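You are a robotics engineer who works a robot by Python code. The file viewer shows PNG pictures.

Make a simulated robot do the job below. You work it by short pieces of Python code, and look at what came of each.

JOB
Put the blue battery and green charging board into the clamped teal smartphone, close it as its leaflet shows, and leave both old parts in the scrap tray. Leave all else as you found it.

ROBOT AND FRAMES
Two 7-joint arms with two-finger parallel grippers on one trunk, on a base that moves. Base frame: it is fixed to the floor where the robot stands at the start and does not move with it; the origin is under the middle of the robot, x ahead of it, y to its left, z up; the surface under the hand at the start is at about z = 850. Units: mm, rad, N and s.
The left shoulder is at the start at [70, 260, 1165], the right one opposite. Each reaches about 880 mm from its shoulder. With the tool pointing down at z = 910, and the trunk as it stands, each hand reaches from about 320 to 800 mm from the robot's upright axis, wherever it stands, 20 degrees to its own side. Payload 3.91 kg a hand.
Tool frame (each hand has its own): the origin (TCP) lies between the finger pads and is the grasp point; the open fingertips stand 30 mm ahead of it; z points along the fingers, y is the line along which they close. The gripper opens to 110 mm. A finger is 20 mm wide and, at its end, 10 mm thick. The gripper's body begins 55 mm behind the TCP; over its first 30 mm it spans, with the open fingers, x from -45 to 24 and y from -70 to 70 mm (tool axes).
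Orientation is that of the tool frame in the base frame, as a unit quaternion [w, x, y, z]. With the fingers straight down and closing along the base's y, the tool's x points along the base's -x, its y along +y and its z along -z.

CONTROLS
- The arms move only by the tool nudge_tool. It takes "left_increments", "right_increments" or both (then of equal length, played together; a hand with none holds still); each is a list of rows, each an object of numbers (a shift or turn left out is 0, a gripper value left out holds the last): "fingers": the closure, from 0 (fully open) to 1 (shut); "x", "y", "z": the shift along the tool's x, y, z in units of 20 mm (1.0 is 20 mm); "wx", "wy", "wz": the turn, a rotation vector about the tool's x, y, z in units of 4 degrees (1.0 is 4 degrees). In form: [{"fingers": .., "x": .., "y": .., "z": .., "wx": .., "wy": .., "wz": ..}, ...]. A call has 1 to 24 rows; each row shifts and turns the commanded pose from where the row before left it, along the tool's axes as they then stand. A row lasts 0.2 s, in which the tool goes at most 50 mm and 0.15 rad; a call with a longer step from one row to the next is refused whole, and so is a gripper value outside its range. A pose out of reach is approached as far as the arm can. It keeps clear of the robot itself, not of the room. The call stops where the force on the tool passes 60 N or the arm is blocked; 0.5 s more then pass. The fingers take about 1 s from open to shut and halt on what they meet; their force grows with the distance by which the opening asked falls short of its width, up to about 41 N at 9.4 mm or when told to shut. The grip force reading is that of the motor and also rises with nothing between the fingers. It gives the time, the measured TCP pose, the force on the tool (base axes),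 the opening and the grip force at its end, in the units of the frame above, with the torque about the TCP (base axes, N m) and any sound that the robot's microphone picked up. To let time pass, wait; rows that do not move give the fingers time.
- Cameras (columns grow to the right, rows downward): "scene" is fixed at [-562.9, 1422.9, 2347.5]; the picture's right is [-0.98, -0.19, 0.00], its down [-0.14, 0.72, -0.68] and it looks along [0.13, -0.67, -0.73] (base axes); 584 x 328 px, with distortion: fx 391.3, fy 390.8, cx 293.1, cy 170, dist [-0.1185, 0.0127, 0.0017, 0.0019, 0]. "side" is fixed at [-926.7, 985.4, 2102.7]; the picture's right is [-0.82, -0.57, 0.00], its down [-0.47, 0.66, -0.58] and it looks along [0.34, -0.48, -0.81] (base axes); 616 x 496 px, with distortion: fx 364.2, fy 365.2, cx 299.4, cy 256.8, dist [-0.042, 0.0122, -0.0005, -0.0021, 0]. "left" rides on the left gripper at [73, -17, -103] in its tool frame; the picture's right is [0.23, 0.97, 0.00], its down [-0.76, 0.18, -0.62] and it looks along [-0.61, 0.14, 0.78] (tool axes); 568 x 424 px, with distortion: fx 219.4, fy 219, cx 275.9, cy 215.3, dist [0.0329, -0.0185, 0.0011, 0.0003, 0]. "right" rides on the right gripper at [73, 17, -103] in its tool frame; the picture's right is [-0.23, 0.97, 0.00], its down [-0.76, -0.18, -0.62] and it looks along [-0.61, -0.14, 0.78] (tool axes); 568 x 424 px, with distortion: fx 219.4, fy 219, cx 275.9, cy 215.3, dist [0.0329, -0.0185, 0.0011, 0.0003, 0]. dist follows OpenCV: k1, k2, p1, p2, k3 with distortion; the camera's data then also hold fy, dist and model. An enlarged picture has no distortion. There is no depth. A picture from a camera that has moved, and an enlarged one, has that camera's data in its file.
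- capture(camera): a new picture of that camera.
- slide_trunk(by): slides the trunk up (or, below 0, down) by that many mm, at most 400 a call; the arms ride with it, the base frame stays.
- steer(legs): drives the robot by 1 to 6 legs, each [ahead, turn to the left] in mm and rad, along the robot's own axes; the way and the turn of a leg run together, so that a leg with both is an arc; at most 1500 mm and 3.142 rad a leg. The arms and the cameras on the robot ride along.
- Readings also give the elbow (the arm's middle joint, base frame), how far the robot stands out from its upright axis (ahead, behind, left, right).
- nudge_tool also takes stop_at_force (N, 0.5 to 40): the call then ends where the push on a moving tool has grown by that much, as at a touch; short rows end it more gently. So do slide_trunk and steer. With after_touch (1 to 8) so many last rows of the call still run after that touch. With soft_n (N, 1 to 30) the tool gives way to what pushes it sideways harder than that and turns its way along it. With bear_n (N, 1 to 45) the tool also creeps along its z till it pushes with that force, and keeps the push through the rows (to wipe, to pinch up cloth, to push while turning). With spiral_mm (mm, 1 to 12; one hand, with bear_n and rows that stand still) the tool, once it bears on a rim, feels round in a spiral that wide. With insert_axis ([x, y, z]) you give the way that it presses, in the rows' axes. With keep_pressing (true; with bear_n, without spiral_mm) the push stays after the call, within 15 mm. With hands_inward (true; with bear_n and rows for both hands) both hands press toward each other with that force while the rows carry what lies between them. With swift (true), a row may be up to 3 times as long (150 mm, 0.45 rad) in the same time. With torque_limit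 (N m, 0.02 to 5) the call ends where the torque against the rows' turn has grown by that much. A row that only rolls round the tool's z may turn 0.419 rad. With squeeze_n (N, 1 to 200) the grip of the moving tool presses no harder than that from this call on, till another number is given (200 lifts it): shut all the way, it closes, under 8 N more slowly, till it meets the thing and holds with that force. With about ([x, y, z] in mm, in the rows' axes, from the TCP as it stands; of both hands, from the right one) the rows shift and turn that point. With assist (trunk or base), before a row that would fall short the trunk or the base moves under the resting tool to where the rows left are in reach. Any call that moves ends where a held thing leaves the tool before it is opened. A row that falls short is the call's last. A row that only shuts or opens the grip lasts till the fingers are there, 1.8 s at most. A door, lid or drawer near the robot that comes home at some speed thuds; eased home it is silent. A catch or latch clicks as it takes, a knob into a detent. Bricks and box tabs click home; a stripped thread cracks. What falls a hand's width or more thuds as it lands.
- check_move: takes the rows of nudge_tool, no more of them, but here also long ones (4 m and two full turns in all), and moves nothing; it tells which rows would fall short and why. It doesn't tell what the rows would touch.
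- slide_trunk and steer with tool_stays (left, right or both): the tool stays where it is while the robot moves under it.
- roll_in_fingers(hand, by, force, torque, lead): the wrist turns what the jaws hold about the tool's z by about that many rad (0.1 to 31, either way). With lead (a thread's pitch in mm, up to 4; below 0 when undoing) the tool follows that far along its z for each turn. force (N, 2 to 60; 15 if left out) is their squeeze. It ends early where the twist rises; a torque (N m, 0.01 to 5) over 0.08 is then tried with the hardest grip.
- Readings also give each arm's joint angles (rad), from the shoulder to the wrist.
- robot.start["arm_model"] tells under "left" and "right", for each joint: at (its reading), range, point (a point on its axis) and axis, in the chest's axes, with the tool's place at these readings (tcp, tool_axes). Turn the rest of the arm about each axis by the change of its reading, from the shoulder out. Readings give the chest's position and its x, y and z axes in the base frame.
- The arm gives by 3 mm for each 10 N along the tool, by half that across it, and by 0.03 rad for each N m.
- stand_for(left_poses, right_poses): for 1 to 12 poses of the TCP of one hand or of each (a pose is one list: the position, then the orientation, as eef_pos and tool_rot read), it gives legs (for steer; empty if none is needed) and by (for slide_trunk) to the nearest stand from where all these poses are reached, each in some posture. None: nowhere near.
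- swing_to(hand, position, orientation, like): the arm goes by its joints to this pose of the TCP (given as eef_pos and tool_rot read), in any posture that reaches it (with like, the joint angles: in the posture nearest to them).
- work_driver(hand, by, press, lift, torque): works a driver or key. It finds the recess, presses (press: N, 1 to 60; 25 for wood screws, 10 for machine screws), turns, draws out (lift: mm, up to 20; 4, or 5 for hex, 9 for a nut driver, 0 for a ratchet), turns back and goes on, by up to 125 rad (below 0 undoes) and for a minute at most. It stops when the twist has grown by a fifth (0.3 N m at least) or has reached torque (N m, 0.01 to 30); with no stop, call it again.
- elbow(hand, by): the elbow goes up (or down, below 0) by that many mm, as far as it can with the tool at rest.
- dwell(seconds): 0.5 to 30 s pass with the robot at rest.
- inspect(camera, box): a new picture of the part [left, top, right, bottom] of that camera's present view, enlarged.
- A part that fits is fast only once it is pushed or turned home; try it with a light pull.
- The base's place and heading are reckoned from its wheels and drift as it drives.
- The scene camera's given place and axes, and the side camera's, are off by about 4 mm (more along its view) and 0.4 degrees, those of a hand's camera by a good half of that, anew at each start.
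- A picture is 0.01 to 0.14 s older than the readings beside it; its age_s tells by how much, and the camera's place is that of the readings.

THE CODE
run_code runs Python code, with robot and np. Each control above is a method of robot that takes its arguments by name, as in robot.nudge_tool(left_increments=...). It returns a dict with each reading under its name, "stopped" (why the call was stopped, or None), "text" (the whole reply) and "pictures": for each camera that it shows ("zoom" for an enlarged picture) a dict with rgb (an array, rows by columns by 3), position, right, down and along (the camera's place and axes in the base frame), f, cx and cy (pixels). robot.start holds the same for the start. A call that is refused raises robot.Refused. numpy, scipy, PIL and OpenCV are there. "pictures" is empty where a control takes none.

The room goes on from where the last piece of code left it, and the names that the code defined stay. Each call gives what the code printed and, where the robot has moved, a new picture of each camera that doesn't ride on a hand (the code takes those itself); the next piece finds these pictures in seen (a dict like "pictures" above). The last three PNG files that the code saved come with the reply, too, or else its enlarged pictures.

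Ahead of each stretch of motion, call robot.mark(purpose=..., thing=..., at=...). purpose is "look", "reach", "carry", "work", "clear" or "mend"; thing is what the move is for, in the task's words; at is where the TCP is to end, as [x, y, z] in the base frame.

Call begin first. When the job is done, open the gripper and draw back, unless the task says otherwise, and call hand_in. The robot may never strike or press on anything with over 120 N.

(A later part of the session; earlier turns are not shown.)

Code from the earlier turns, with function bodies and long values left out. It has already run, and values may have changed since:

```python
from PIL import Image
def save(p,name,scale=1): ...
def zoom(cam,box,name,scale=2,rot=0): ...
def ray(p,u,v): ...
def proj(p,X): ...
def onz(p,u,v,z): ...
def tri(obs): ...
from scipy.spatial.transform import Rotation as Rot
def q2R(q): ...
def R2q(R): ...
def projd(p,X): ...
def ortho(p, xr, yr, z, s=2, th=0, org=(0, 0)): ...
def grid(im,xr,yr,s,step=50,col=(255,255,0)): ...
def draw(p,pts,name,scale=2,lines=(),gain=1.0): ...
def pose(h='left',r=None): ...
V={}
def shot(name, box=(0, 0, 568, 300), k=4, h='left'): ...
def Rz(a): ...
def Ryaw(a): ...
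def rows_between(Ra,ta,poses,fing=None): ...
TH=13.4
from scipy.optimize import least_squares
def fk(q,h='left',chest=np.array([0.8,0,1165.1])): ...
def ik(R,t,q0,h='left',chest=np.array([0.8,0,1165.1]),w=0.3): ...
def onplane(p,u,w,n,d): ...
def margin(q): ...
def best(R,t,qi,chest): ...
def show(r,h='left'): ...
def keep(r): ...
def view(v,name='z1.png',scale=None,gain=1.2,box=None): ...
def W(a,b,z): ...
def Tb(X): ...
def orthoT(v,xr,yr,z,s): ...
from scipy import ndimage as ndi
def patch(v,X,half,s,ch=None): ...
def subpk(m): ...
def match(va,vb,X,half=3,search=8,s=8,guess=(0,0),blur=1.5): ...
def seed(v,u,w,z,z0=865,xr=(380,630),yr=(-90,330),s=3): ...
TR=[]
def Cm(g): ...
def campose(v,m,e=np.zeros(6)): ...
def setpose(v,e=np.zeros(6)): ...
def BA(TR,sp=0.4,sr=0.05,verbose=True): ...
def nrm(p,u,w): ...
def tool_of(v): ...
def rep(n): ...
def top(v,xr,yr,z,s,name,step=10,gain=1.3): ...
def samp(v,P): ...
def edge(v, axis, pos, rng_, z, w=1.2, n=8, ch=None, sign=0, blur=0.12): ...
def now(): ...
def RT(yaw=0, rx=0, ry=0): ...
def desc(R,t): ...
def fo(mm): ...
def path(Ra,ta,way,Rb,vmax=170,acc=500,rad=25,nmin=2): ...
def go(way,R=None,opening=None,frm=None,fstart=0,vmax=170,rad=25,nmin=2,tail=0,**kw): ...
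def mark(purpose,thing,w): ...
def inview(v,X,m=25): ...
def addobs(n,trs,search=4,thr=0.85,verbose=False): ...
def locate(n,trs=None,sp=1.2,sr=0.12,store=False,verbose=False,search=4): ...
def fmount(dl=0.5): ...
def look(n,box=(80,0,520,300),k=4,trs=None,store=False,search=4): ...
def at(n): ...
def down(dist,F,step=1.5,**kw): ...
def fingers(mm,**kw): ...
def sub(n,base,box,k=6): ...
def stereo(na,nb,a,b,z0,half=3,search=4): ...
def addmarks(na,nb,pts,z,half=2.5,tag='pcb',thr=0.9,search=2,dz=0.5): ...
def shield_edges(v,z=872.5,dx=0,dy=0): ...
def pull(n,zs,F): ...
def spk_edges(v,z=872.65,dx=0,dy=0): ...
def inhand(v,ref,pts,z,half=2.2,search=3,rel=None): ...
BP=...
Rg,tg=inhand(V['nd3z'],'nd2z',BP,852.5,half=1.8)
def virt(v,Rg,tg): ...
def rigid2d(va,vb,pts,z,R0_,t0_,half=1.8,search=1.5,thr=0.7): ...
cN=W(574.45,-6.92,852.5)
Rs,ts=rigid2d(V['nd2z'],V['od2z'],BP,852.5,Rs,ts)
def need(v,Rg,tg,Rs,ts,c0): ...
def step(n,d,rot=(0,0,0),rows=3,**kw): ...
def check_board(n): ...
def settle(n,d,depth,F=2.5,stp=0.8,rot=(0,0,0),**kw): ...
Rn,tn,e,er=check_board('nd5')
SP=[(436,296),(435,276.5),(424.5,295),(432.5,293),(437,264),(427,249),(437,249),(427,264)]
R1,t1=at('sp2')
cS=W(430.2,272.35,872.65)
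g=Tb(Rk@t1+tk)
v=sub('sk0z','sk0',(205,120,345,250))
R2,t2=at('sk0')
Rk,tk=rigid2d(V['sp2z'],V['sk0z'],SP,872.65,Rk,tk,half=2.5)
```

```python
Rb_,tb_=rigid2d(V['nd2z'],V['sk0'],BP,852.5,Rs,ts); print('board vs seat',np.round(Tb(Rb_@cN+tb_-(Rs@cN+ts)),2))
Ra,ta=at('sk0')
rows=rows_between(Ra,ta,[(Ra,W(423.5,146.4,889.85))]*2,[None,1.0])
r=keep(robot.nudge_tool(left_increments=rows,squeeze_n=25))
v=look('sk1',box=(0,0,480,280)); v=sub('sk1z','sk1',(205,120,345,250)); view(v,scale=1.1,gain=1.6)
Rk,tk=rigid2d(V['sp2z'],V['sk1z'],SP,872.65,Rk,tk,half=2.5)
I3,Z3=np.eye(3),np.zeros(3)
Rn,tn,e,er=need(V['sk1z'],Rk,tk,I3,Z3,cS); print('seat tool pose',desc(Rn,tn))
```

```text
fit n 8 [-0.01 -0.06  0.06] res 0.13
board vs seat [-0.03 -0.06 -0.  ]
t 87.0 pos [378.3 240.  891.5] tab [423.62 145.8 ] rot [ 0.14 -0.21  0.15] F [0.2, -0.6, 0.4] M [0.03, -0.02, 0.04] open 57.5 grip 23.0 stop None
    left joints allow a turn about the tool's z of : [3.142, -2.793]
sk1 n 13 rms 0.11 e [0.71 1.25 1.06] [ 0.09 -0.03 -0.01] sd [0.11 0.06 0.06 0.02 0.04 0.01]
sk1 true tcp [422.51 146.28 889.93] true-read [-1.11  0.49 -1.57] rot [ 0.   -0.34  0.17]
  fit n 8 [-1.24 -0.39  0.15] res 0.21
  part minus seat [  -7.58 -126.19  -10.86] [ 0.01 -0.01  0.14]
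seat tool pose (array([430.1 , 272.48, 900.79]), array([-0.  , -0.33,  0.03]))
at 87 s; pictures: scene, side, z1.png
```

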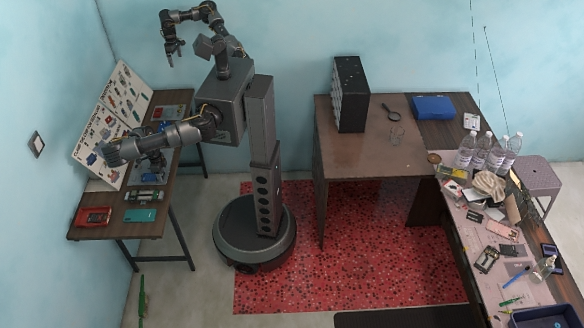

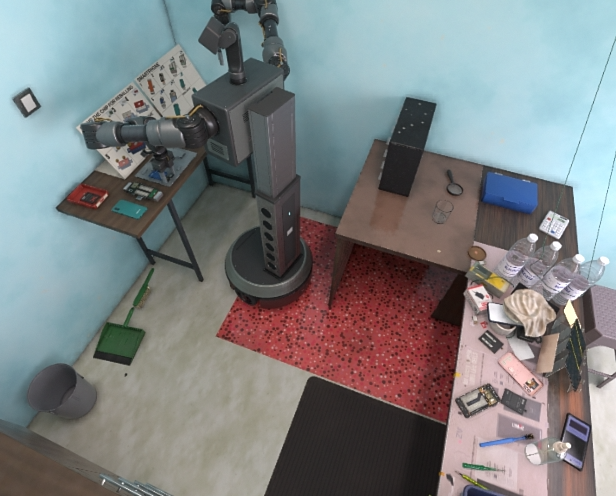

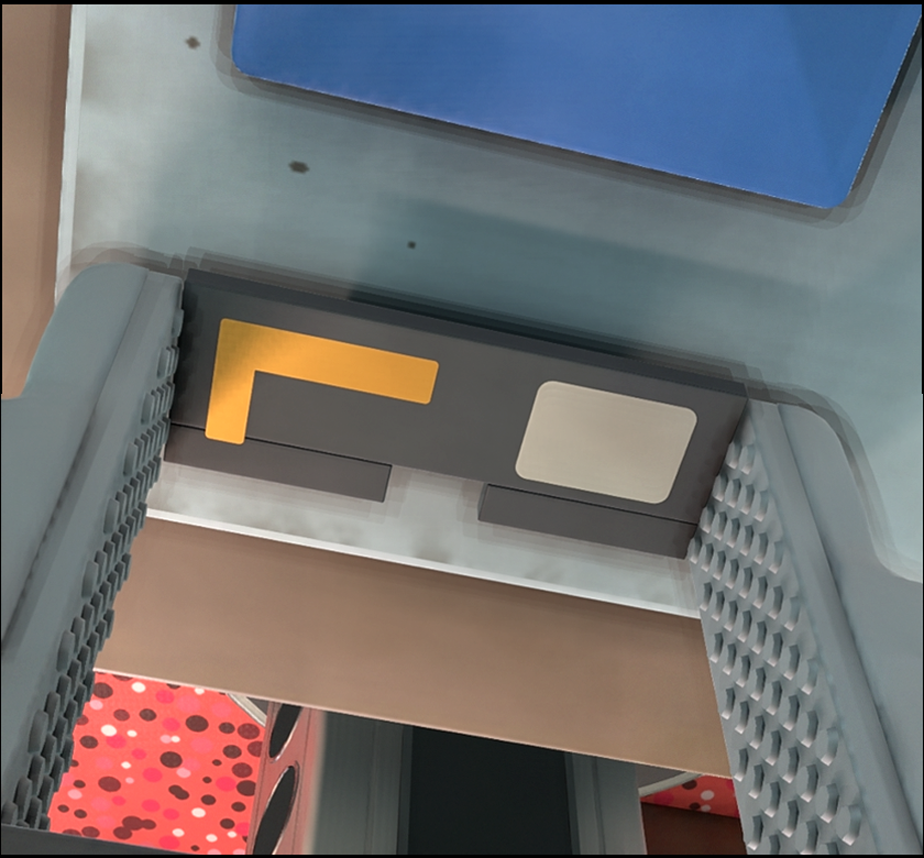

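```python
mark('carry','speaker module',(430.1,272.5,900.8))
r=go([(422.5,146.3,920),(430.1,272.5,926),(430.1,272.5,906.5)],RT(0.08,0,-0.33),frm=at('sk1'),vmax=160,rad=18)
def held_ref(n,Rk,tk):
    # hand pose, in the part's seated frame, that the part has in view n
    R,t=at(n); return Rk.T@R,Rk.T@(t-tk)
relS=held_ref('sk1z',Rk,tk)
def check_spk(n):
    v=look(n,box=(100,0,568,280)); v=sub(n+'z',n,(205,110,345,250)); view(v,'z1.png',scale=1.2,gain=1.7)
    Rg,tg=inhand(v,'sp2z',SP,872.65,half=2.5,rel=relS); return need(v,Rg,tg,I3,Z3,cS)
Rn,tn,e,er=check_spk('sk2')
```

```text
t 89.1 pos [357.6 362.9 907.4] tab [431.97 270.15] rot [ 0.14 -0.21  0.04] F [0.2, -0.2, -0.4] M [0.01, -0.02, 0.01] open 57.2 grip 22.7 stop None
    left joints allow a turn about the tool's z of : [2.793, -3.142]
   rows 9 now [431.77 270.45 904.55] [-0.07 -0.3   0.13]
sk2 n 17 rms 0.09 e [0.17 0.86 0.37] [0.1  0.08 0.  ] sd [0.09 0.04 0.08 0.02 0.03 0.01]
sk2 true tcp [431.8  271.48 904.99] true-read [-0.16  1.34 -2.41] rot [ 0.03 -0.22  0.13]
  slip [0.63 0.15 1.07] [ 0.19  0.16 -0.14] n 8 rms 0.08 sd [0.05 0.02 0.1  0.21 0.28 0.11]
  part minus seat [ 2.26 -0.83  5.23] [ 0.25  0.18 -0.06]
at 89 s; pictures: scene, side, z1.png
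```

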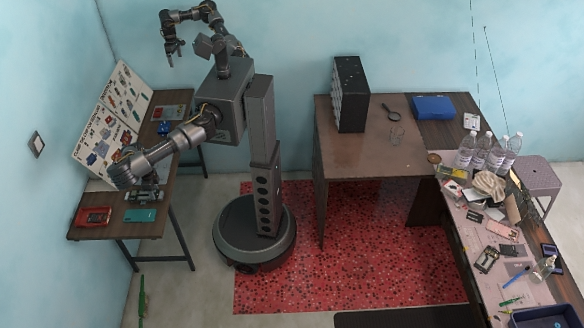

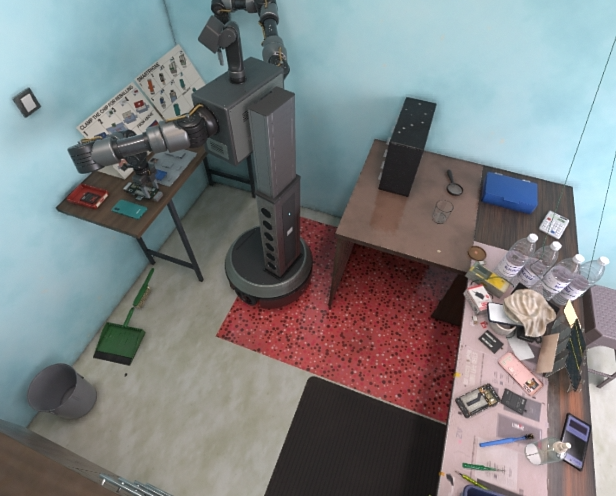

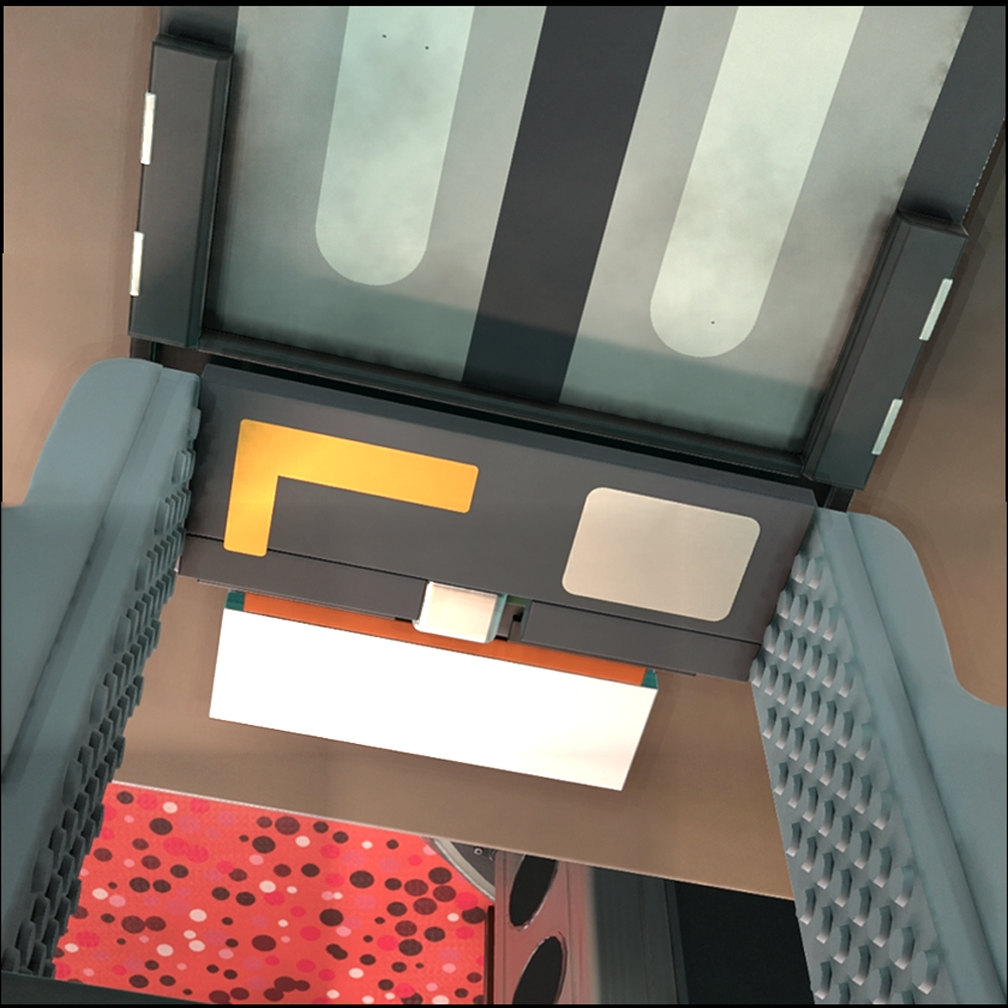

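```python
r=step('sk2',(-1.95,0.75,-1.9),rot=(-0.08,-0.05,0),rows=2,stop_at_force=3)
Rn,tn,e,er=check_spk('sk3')
```

```text
t 89.8 pos [355.4 363.1 905.3] tab [429.87 270.85] rot [ 0.04 -0.34  0.27] F [-0.1, -0.4, -0.7] M [0.0, -0.02, -0.03] open 57.2 grip 22.4 stop None
    left joints allow a turn about the tool's z of : [2.793, -3.142]
sk3 n 17 rms 0.1 e [0.41 0.09 0.09] [ 0.17  0.06 -0.12] sd [0.09 0.04 0.08 0.02 0.03 0.01]
sk3 true tcp [429.17 271.58 903.5 ] true-read [-0.7   0.73 -1.8 ] rot [ 0.   -0.33  0.15]
  slip [0.62 0.15 1.07] [ 0.19  0.16 -0.14] n 8 rms 0.07 sd [0.05 0.02 0.1  0.21 0.28 0.11]
  part minus seat [-0.32 -0.75  3.73] [ 0.22  0.08 -0.03]
at 90 s; pictures: scene, side, z1.png
```

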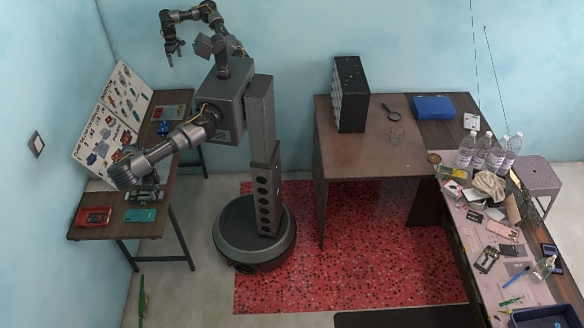

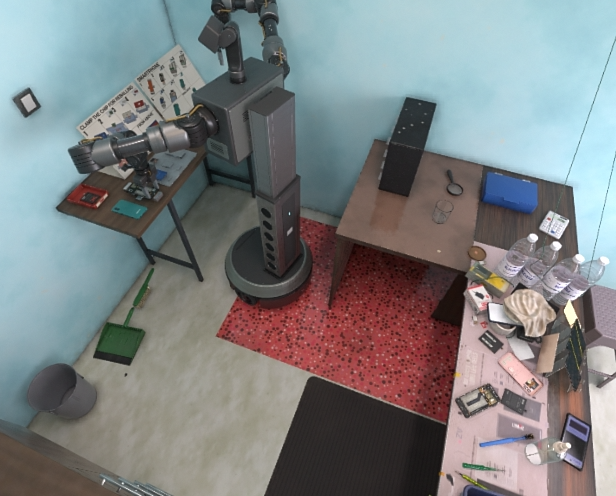

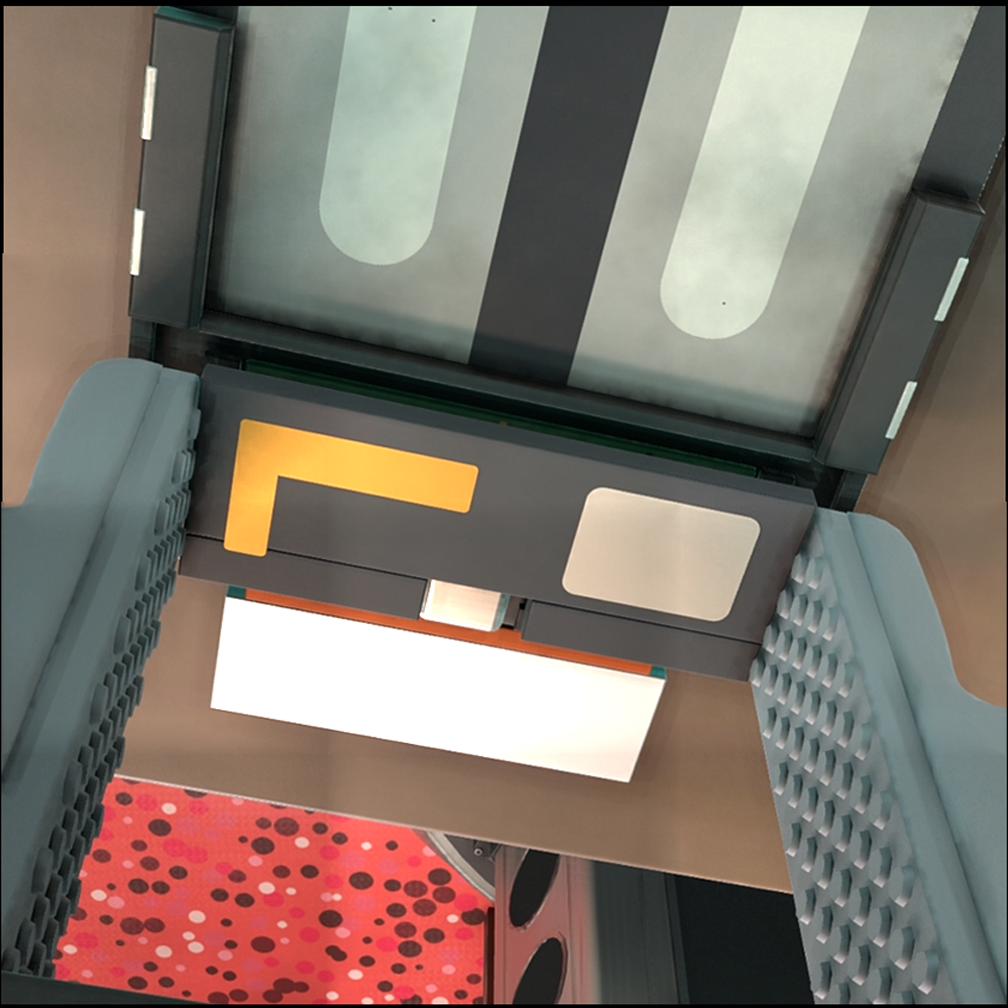

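```python
r=settle('sk3',(0.45,0.65),6.0)
Rn,tn,e,er=check_spk('sk4')
```

```text
t 92.0 pos [355.2 365.1 902.5] tab [430.14 272.84] rot [ 0.03 -0.23  0.27] F [0.8, -0.2, 0.7] M [0.02, 0.01, 0.02] open 57.2 grip 22.6 stop stopped in row 8 (left hand): the force on the tool changed by as much as was asked; the commanded pose now lies on the row's line, as far along as the tool got
    left joints allow a turn about the tool's z of : [2.793, -3.142]
sk4 n 16 rms 0.09 e [1.55 0.36 0.25] [ 0.08  0.06 -0.03] sd [0.09 0.05 0.08 0.02 0.03 0.01]
sk4 true tcp [429.85 273.06 899.98] true-read [-0.29  0.21 -2.52] rot [-0.01 -0.31  0.14]
  slip [0.62 0.15 1.07] [ 0.17  0.17 -0.13] n 8 rms 0.06 sd [0.05 0.02 0.1  0.21 0.28 0.11]
  part minus seat [0.34 0.72 0.22] [ 0.19  0.1  -0.03]
at 92 s; pictures: scene, side, z1.png
```

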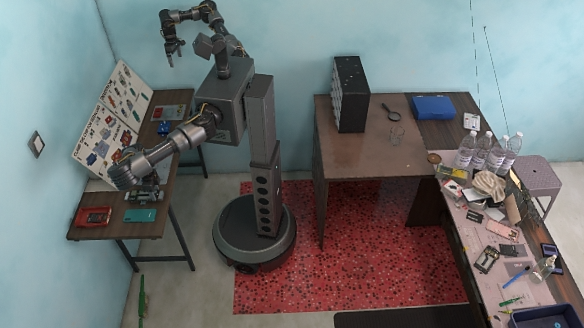

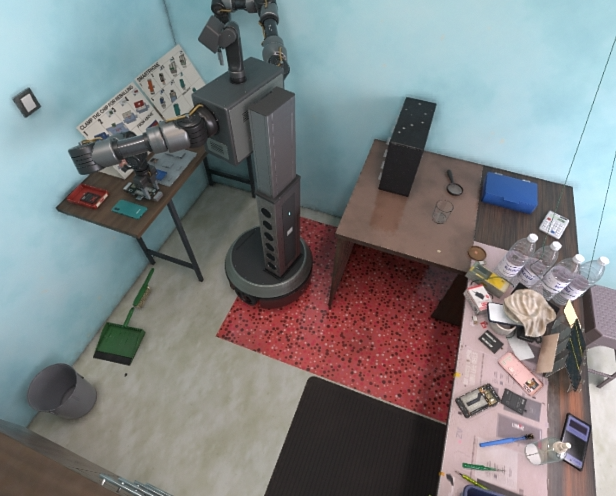

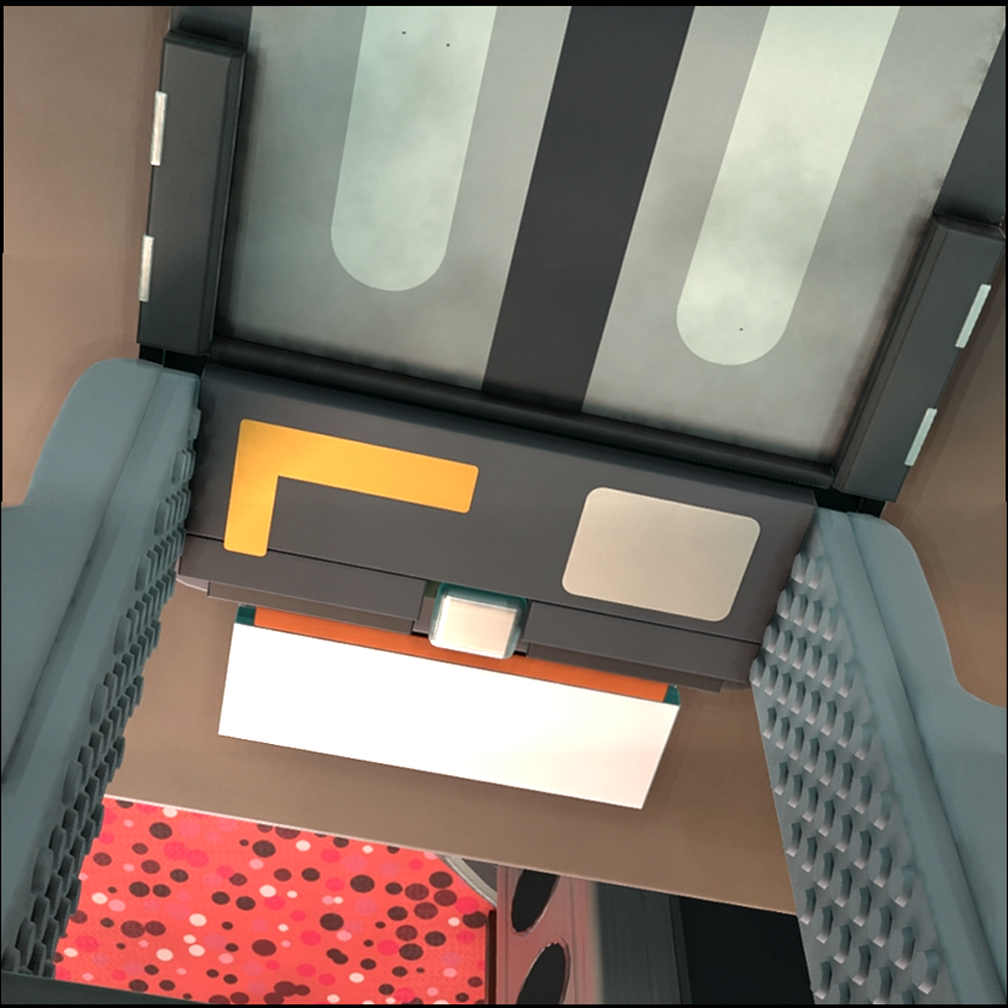

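```python
mark('work','speaker module',(429.6,272.4,899.6))
r=settle('sk4',(-0.25,-0.55),4.5,F=10,stp=1.0)
Rn,tn,e,er=check_spk('sk5')
```

```text
t 93.9 pos [354.8 364.9 902.5] tab [429.71 272.74] rot [ 0.17 -0.44  0.27] F [0.5, 0.2, 1.4] M [0.01, -0.02, 0.01] open 57.2 grip 22.1 stop stopped in row 6 (left hand): the force on the tool changed by as much as was asked; the commanded pose now lies on the row's line, as far along as the tool got
    left joints allow a turn about the tool's z of : [2.793, -3.142]
sk5 n 16 rms 0.09 e [1.65 0.42 0.16] [ 0.07  0.08 -0.02] sd [0.09 0.05 0.08 0.02 0.03 0.01]
sk5 true tcp [429.43 272.94 899.96] true-read [-0.27  0.2  -2.54] rot [-0.01 -0.33  0.14]
  slip [0.61 0.15 1.04] [ 0.19  0.23 -0.13] n 8 rms 0.07 sd [0.05 0.02 0.1  0.21 0.28 0.11]
  part minus seat [-0.06  0.61  0.19] [ 0.21  0.11 -0.04]
at 94 s; pictures: scene, side, z1.png
```

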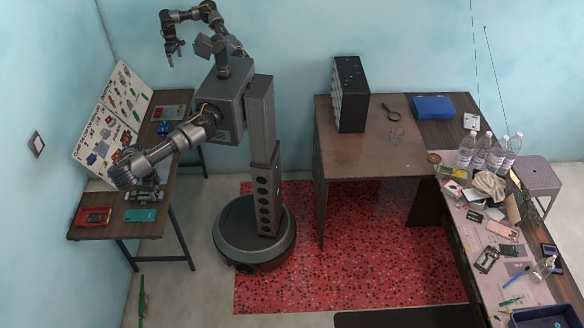

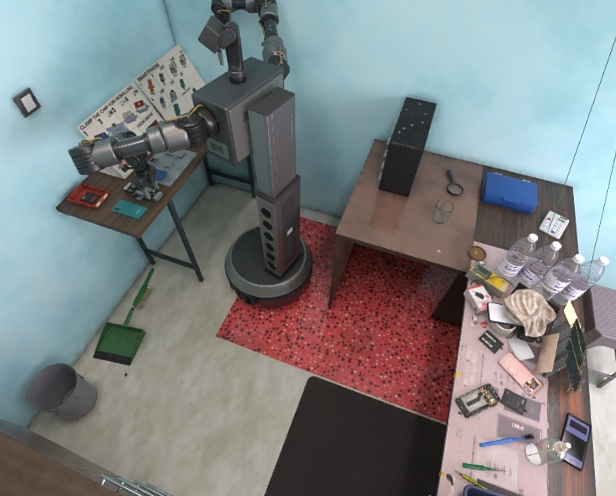

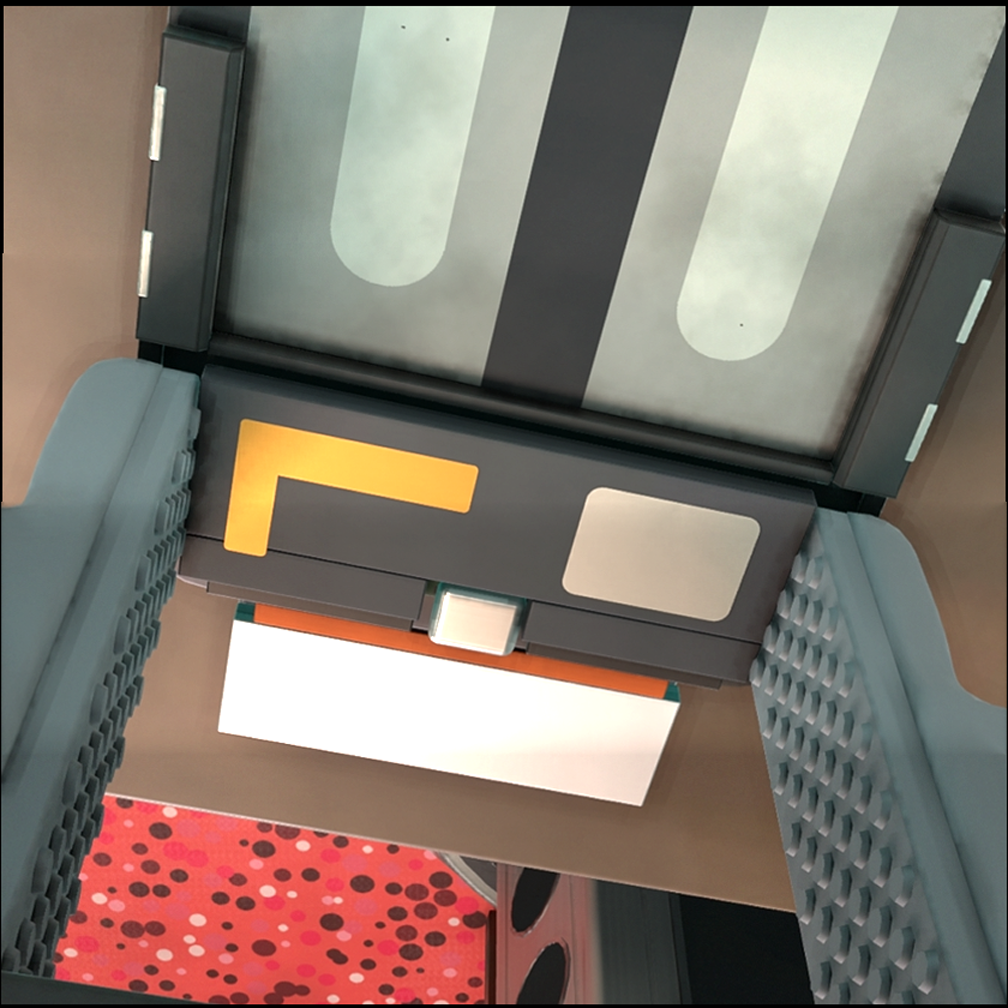

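```python
mark('mend','speaker module',(429.5,272.4,901.2))
Ra,ta=at('sk5'); tb=ta+W(0.05,-0.5,1.3)
rows=rows_between(Ra,ta,[(Ra,ta),(Ra,tb),(Ra,tb),(Ra,tb)],[fo(61.5),None,None,1.0])
r=keep(robot.nudge_tool(left_increments=rows,squeeze_n=25))
Rn,tn,e,er=check_spk('sk6')
```

```text
t 95.5 pos [356.1 364.5 903.8] tab [430.88 272.05] rot [-0.42 -0.39  0.27] F [0.7, -0.4, -0.9] M [0.0, 0.02, -0.02] open 57.2 grip 23.5 stop None
    left joints allow a turn about the tool's z of : [2.793, -3.142]
sk6 n 17 rms 0.08 e [0.98 0.89 0.96] [ 0.04 -0.01  0.02] sd [0.08 0.04 0.07 0.02 0.03 0.01]
sk6 true tcp [429.84 272.94 901.39] true-read [-1.03  0.89 -2.41] rot [-0.45 -0.25  0.14]
  slip [ 0.24  0.14 -0.58] [ 0.25 -0.02 -0.2 ] n 8 rms 0.07 sd [0.05 0.02 0.1  0.21 0.28 0.11]
  part minus seat [-0.05  0.38  0.02] [-0.16  0.12 -0.12]
at 96 s; pictures: scene, side, z1.png
```

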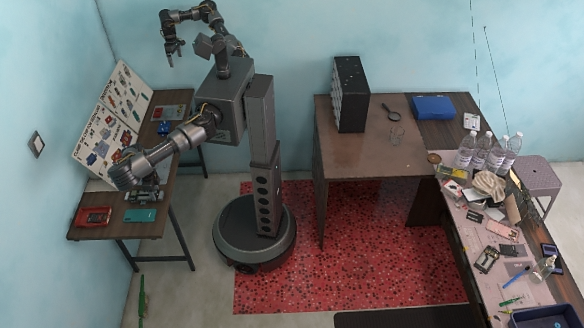

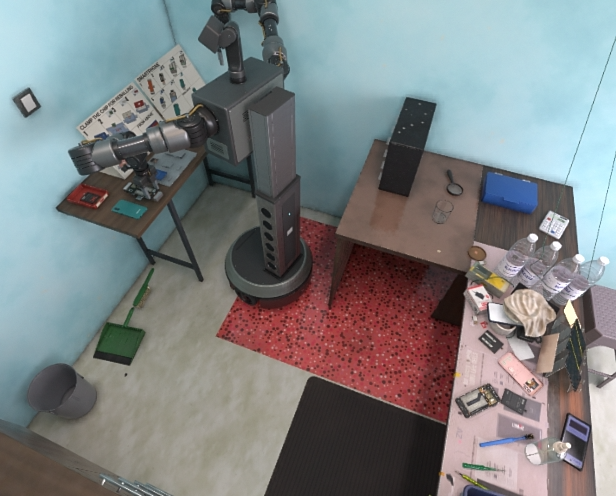

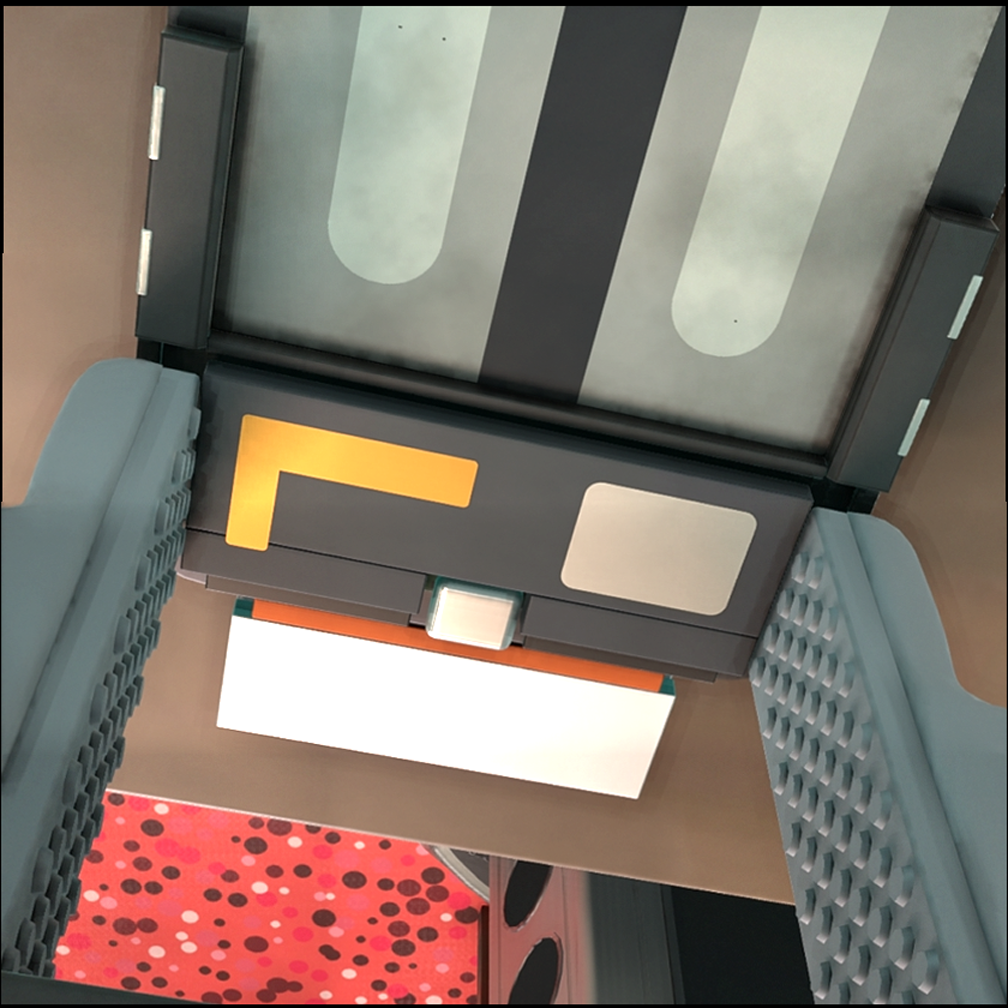

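```python
mark('work','speaker module',(429.8,272.6,901.2))
r=settle('sk6',(0.0,-0.3),4.5,F=10,stp=1.0)
Rn,tn,e,er=check_spk('sk7')
```

```text
t 97.4 pos [356.2 364.  903.4] tab [430.86 271.54] rot [-0.06 -0.47  0.15] F [-0.9, -0.2, 0.4] M [0.06, 0.0, 0.04] open 57.2 grip 22.7 stop stopped in row 6 (left hand): the force on the tool changed by as much as was asked; the commanded pose now lies on the row's line, as far along as the tool got
    left joints allow a turn about the tool's z of : [2.793, -3.142]
    heard : snap
sk7 n 17 rms 0.09 e [0.52 0.29 0.67] [ 0.08  0.02 -0.1 ] sd [0.08 0.04 0.07 0.02 0.03 0.01]
sk7 true tcp [429.83 272.43 901.03] true-read [-1.03  0.89 -2.37] rot [-0.15 -0.39  0.15]
  slip [ 0.26  0.15 -0.2 ] [-0.06  0.17 -0.22] n 8 rms 0.06 sd [0.05 0.02 0.1  0.21 0.28 0.11]
  part minus seat [0.03 0.03 0.04] [-0.18  0.1  -0.12]
at 97 s; pictures: scene, side, z1.png
```

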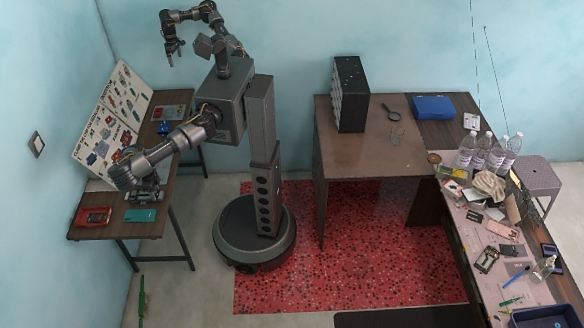

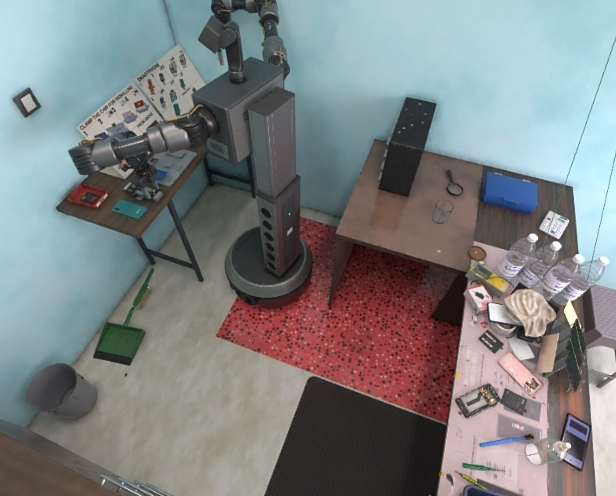

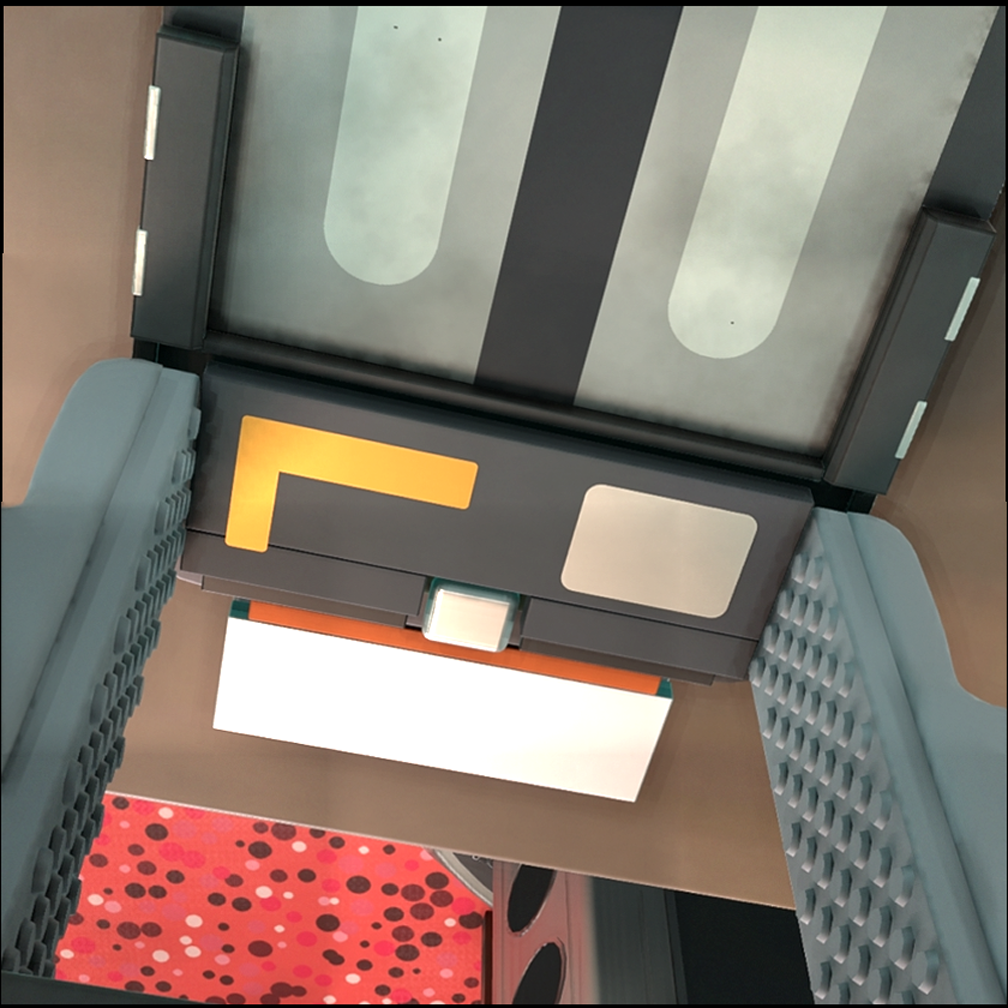

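```python
# more mat specks as landmarks
def specks(n,xr,yr,s=6):
    g=orthoT(V[n],xr,yr,851.65,s).astype(np.float32).mean(2)
    d=ndi.gaussian_filter(g,6)-ndi.gaussian_filter(g,1.5); ring=ndi.maximum_filter(ndi.gaussian_filter(g,1.5),27)-ndi.gaussian_filter(g,6)
    mx=(d==ndi.maximum_filter(d,15))&(d>6)&(ring<9)
    return [(xr[1]-i/s,yr[1]-j/s) for i,j in zip(*np.nonzero(mx))]
have=lambda a,b: any(t['z']<855 and np.linalg.norm(Tb(t['X'])[:2]-[a,b])<2 for t in TR)
for na,nb in (('ob0','sh0'),('sp0','sk0'),('ob0','sp0'),('sh4','sh0'),('nd0','sh4')):
    addmarks(na,nb,[(a,b) for a,b in specks(na,(405,603),(-65,192)) if not have(a,b)],851.65,half=2.0,tag='mat',thr=0.9,search=1.5,dz=0.35)
cB=W(481.1,272.6,872.63)
TP=[(507,291),(507,280),(499.5,290),(499.5,279),(499.5,268),(499.5,257),(476,292),(476,281),(476,270),(476,261)]
v=V['sp0']
print('new: far',edge(v,'x',529.3,(140,168),862.5,ch=(-1,0,1),w=1.5),'near',edge(v,'x',454.3,(120,168),862.5,ch=(-1,0,1),w=1.5),'R',edge(v,'y',115.5,(460,520),862.5,ch=(-1,0,1),w=1.5))
v=V['sk0']
print('new: L',edge(v,'y',173.5,(460,510),862.5,ch=(-1,0,1),w=1.5),'near',edge(v,'x',454.3,(120,168),862.5,ch=(-1,0,1),w=1.5),'R',edge(v,'y',115.5,(460,510),862.5,ch=(-1,0,1),w=1.5))
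Rb,tb=rigid2d(V['ob0z'],V['sp0'],TP,872.63,I3,W(491.8,144.5,863.05)-cB,half=4,search=2.5)
print('blue centre by label',np.round(Tb(Rb@cB+tb),2),np.round(Rot.from_matrix(Rb).as_rotvec(degrees=True),2))
a=top(V['ob0z'],(435,535),(235,310),872.63,8,None,gain=1.5); b=top(virt(V['sp0'],Rb,tb),(435,535),(235,310),872.63,8,None); Image.fromarray(np.hstack([a,b])).save('z1.png')
```

```text
[522.65  44.37 851.56] added 1
[437.36 154.01 851.65] added 1
[478.15  32.96 851.62] added 1
[550.27  -0.88 851.57] added 1
added 0
new: far (528.99, 0.12, 0.01) near (454.38, 0.33, 0.01) R (116.0, 0.23, 0.0)
new: L (173.89, 0.22, 0.01) near (454.37, 0.28, 0.01) R (116.12, 0.23, 0.01)
  fit n 10 [-0.16  0.59 -0.03] res 0.02
blue centre by label [491.78 145.12 863.05] [ 0.    0.   -0.03]
at 97 s; pictures: z1.png
```

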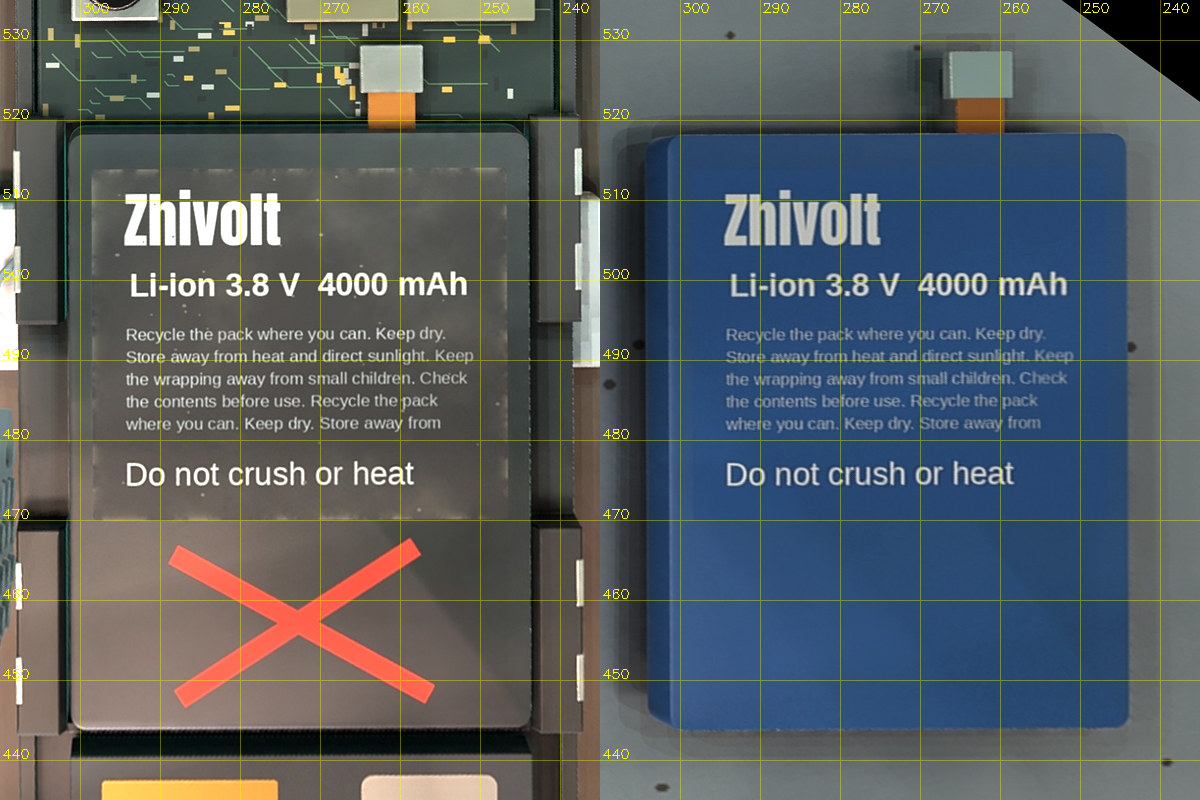

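```python
mark('clear','speaker module',(429.8,272.4,925))
fingers(64)
mark('reach','blue battery',(491.8,145.1,891))
r=go([(429.8,272.4,928),(491.8,145.1,928),(491.8,145.1,891.2)],RT(0.2,-0.05,-0.1),opening=68,frm=at('sk7'),fstart=0.3,vmax=160,rad=20)
v=look('nb0',box=(0,0,520,280)); view(v,scale=0.66)
```

```text
t 98.0 pos [354.9 363.2 904. ] tab [429.41 271.06] rot [-0.06 -0.47  0.15] F [-0.1, 0.0, 0.0] M [-0.02, -0.01, 0.02] open 64.3 grip 0.2 stop None
    left joints allow a turn about the tool's z of : [2.793, -3.142]
t 100.4 pos [445.5 253.  893.9] tab [492.   142.87] rot [ 0.03 -0.23  0.04] F [0.0, 0.2, 0.3] M [-0.05, 0.03, 0.0] open 68.2 grip 0.1 stop None
    left joints allow a turn about the tool's z of : [2.967, -2.967]
   rows 10 now [490.57 143.6  890.71] [-0.16 -0.2   0.18]
nb0 n 20 rms 0.09 e [0.73 1.02 0.16] [ 0.12  0.07 -0.04] sd [0.06 0.04 0.04 0.02 0.02 0.01]
nb0 true tcp [491.16 144.88 890.93] true-read [-0.84  2.01 -2.97] rot [-0.05 -0.13  0.14]
at 100 s; pictures: scene, side, z1.png
```

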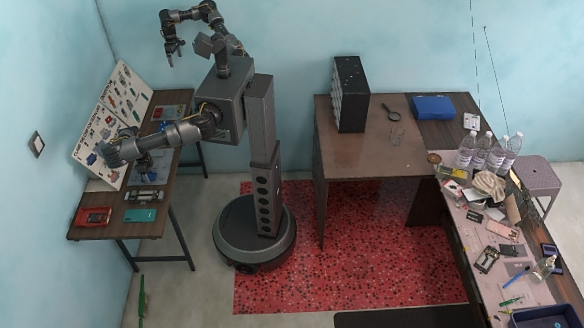

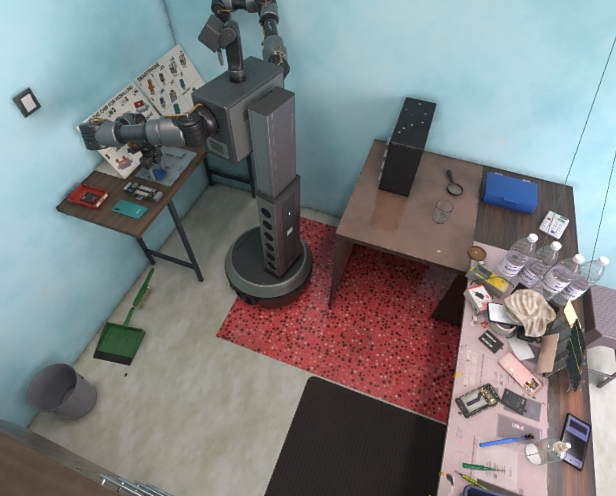

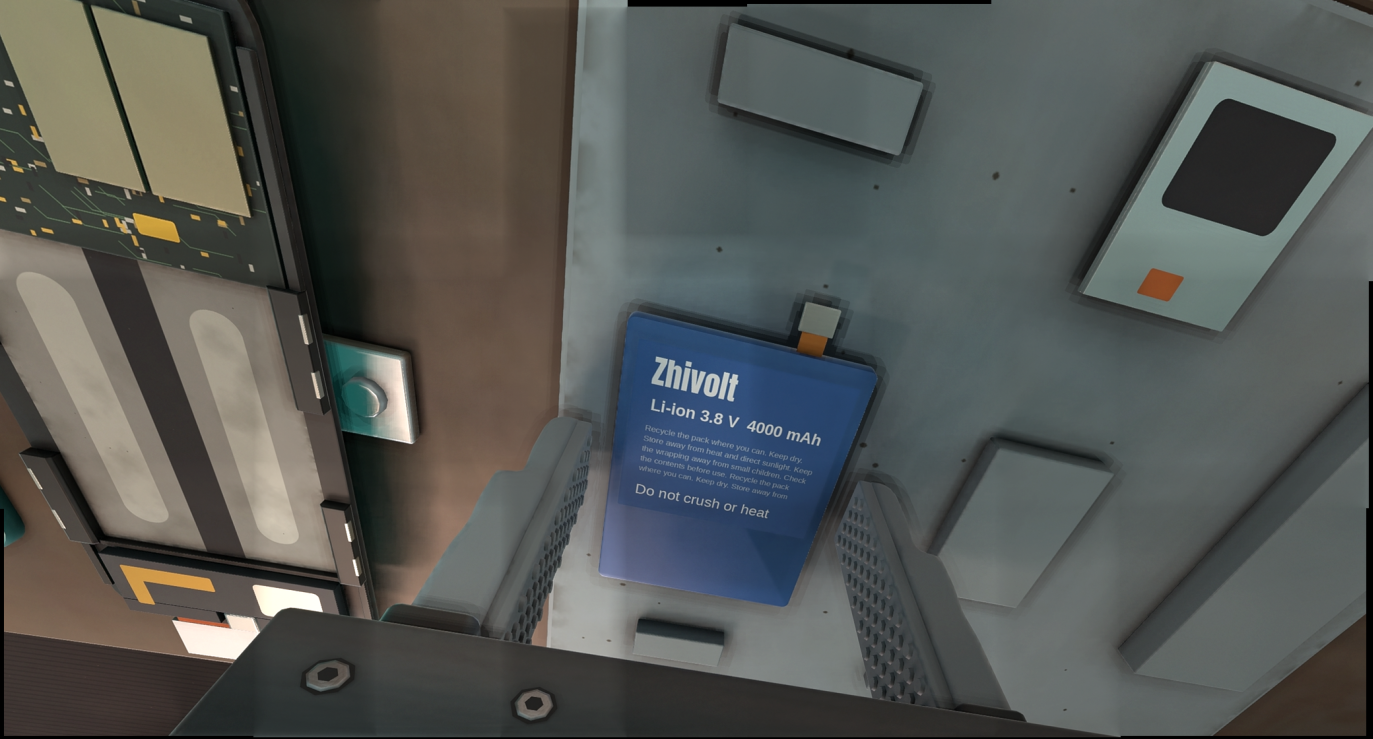

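```python
r=fingers(0,squeeze_n=25)
for t in TR:
    if t['z']==867: t['gone']=True; t['part']='newbat'
v=look('nb1',box=(0,0,520,280)); v=sub('nb1z','nb1',(205,90,375,250))
relB=held_ref('nb1z',Rb,tb)
Rg,tg=inhand(v,'ob0z',TP,872.63,half=4,rel=relB); Rn,tn,e,er=need(v,Rg,tg,I3,Z3,cB); print('seat tool pose',desc(Rn,tn))
relB=held_ref('nb1z',Rg,tg); g,gr=desc(Rn,tn)
mark('carry','blue battery',tuple(g))
a=Tb(at('nb1')[1])
r=go([(a[0],a[1],922),(g[0],g[1],928),(g[0],g[1],g[2]+7.5)],Rn,frm=at('nb1'),vmax=160,rad=18)
def check_bat(n):
    v=look(n,box=(100,0,568,280)); v=sub(n+'z',n,(205,90,375,250)); view(v,'z1.png',scale=1.1,gain=1.5)
    Rg,tg=inhand(v,'ob0z',TP,872.63,half=4,rel=relB); return need(v,Rg,tg,I3,Z3,cB)
Rn,tn,e,er=check_bat('nb2')
```

```text
t 101.6 pos [445.9 253.4 893.7] tab [492.49 143.17] rot [ 0.01 -0.11  0.15] F [1.4, -0.4, 0.5] M [0.01, 0.0, -0.02] open 57.4 grip 23.6 stop None
    left joints allow a turn about the tool's z of : [2.967, -2.967]
nb1 n 12 rms 0.11 e [0.8  0.94 0.13] [ 0.12  0.06 -0.04] sd [0.07 0.05 0.07 0.02 0.02 0.01]
nb1 true tcp [491.65 145.04 890.72] true-read [-0.83  1.87 -2.98] rot [-0.02 -0.1   0.15]
  slip [ 0.05 -0.04  0.02] [-0.01 -0.02 -0.17] n 10 rms 0.04 sd [0.05 0.02 0.12 0.14 0.13 0.04]
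  part minus seat [  10.72 -127.5    -9.56] [-0.02 -0.02 -0.2 ]
seat tool pose (array([480.94, 272.52, 900.28]), array([-0.  , -0.09,  0.34]))
t 103.7 pos [405.6 376.3 909.2] tab [481.76 272.06] rot [ 0.13 -0.1   0.04] F [-1.0, -0.2, -0.5] M [0.0, -0.04, 0.0] open 57.4 grip 23.5 stop None
    left joints allow a turn about the tool's z of : [2.793, -3.316]
   rows 9 now [480.87 272.14 905.99] [-0.05 -0.18  0.09]
nb2 n 25 rms 0.53 e [0.78 0.59 1.01] [0.05 0.07 0.03] sd [0.05 0.03 0.05 0.01 0.02 0.  ]
nb2 true tcp [481.53 272.78 907.08] true-read [-0.24  0.72 -2.12] rot [ 0.   -0.11  0.12]
  slip [ 0.01  0.   -0.  ] [-0.02  0.02  0.  ] n 10 rms 0.04 sd [0.05 0.02 0.12 0.14 0.13 0.04]
  part minus seat [0.6  0.27 6.8 ] [-0.01 -0.   -0.22]
at 104 s; pictures: scene, side, z1.png
```

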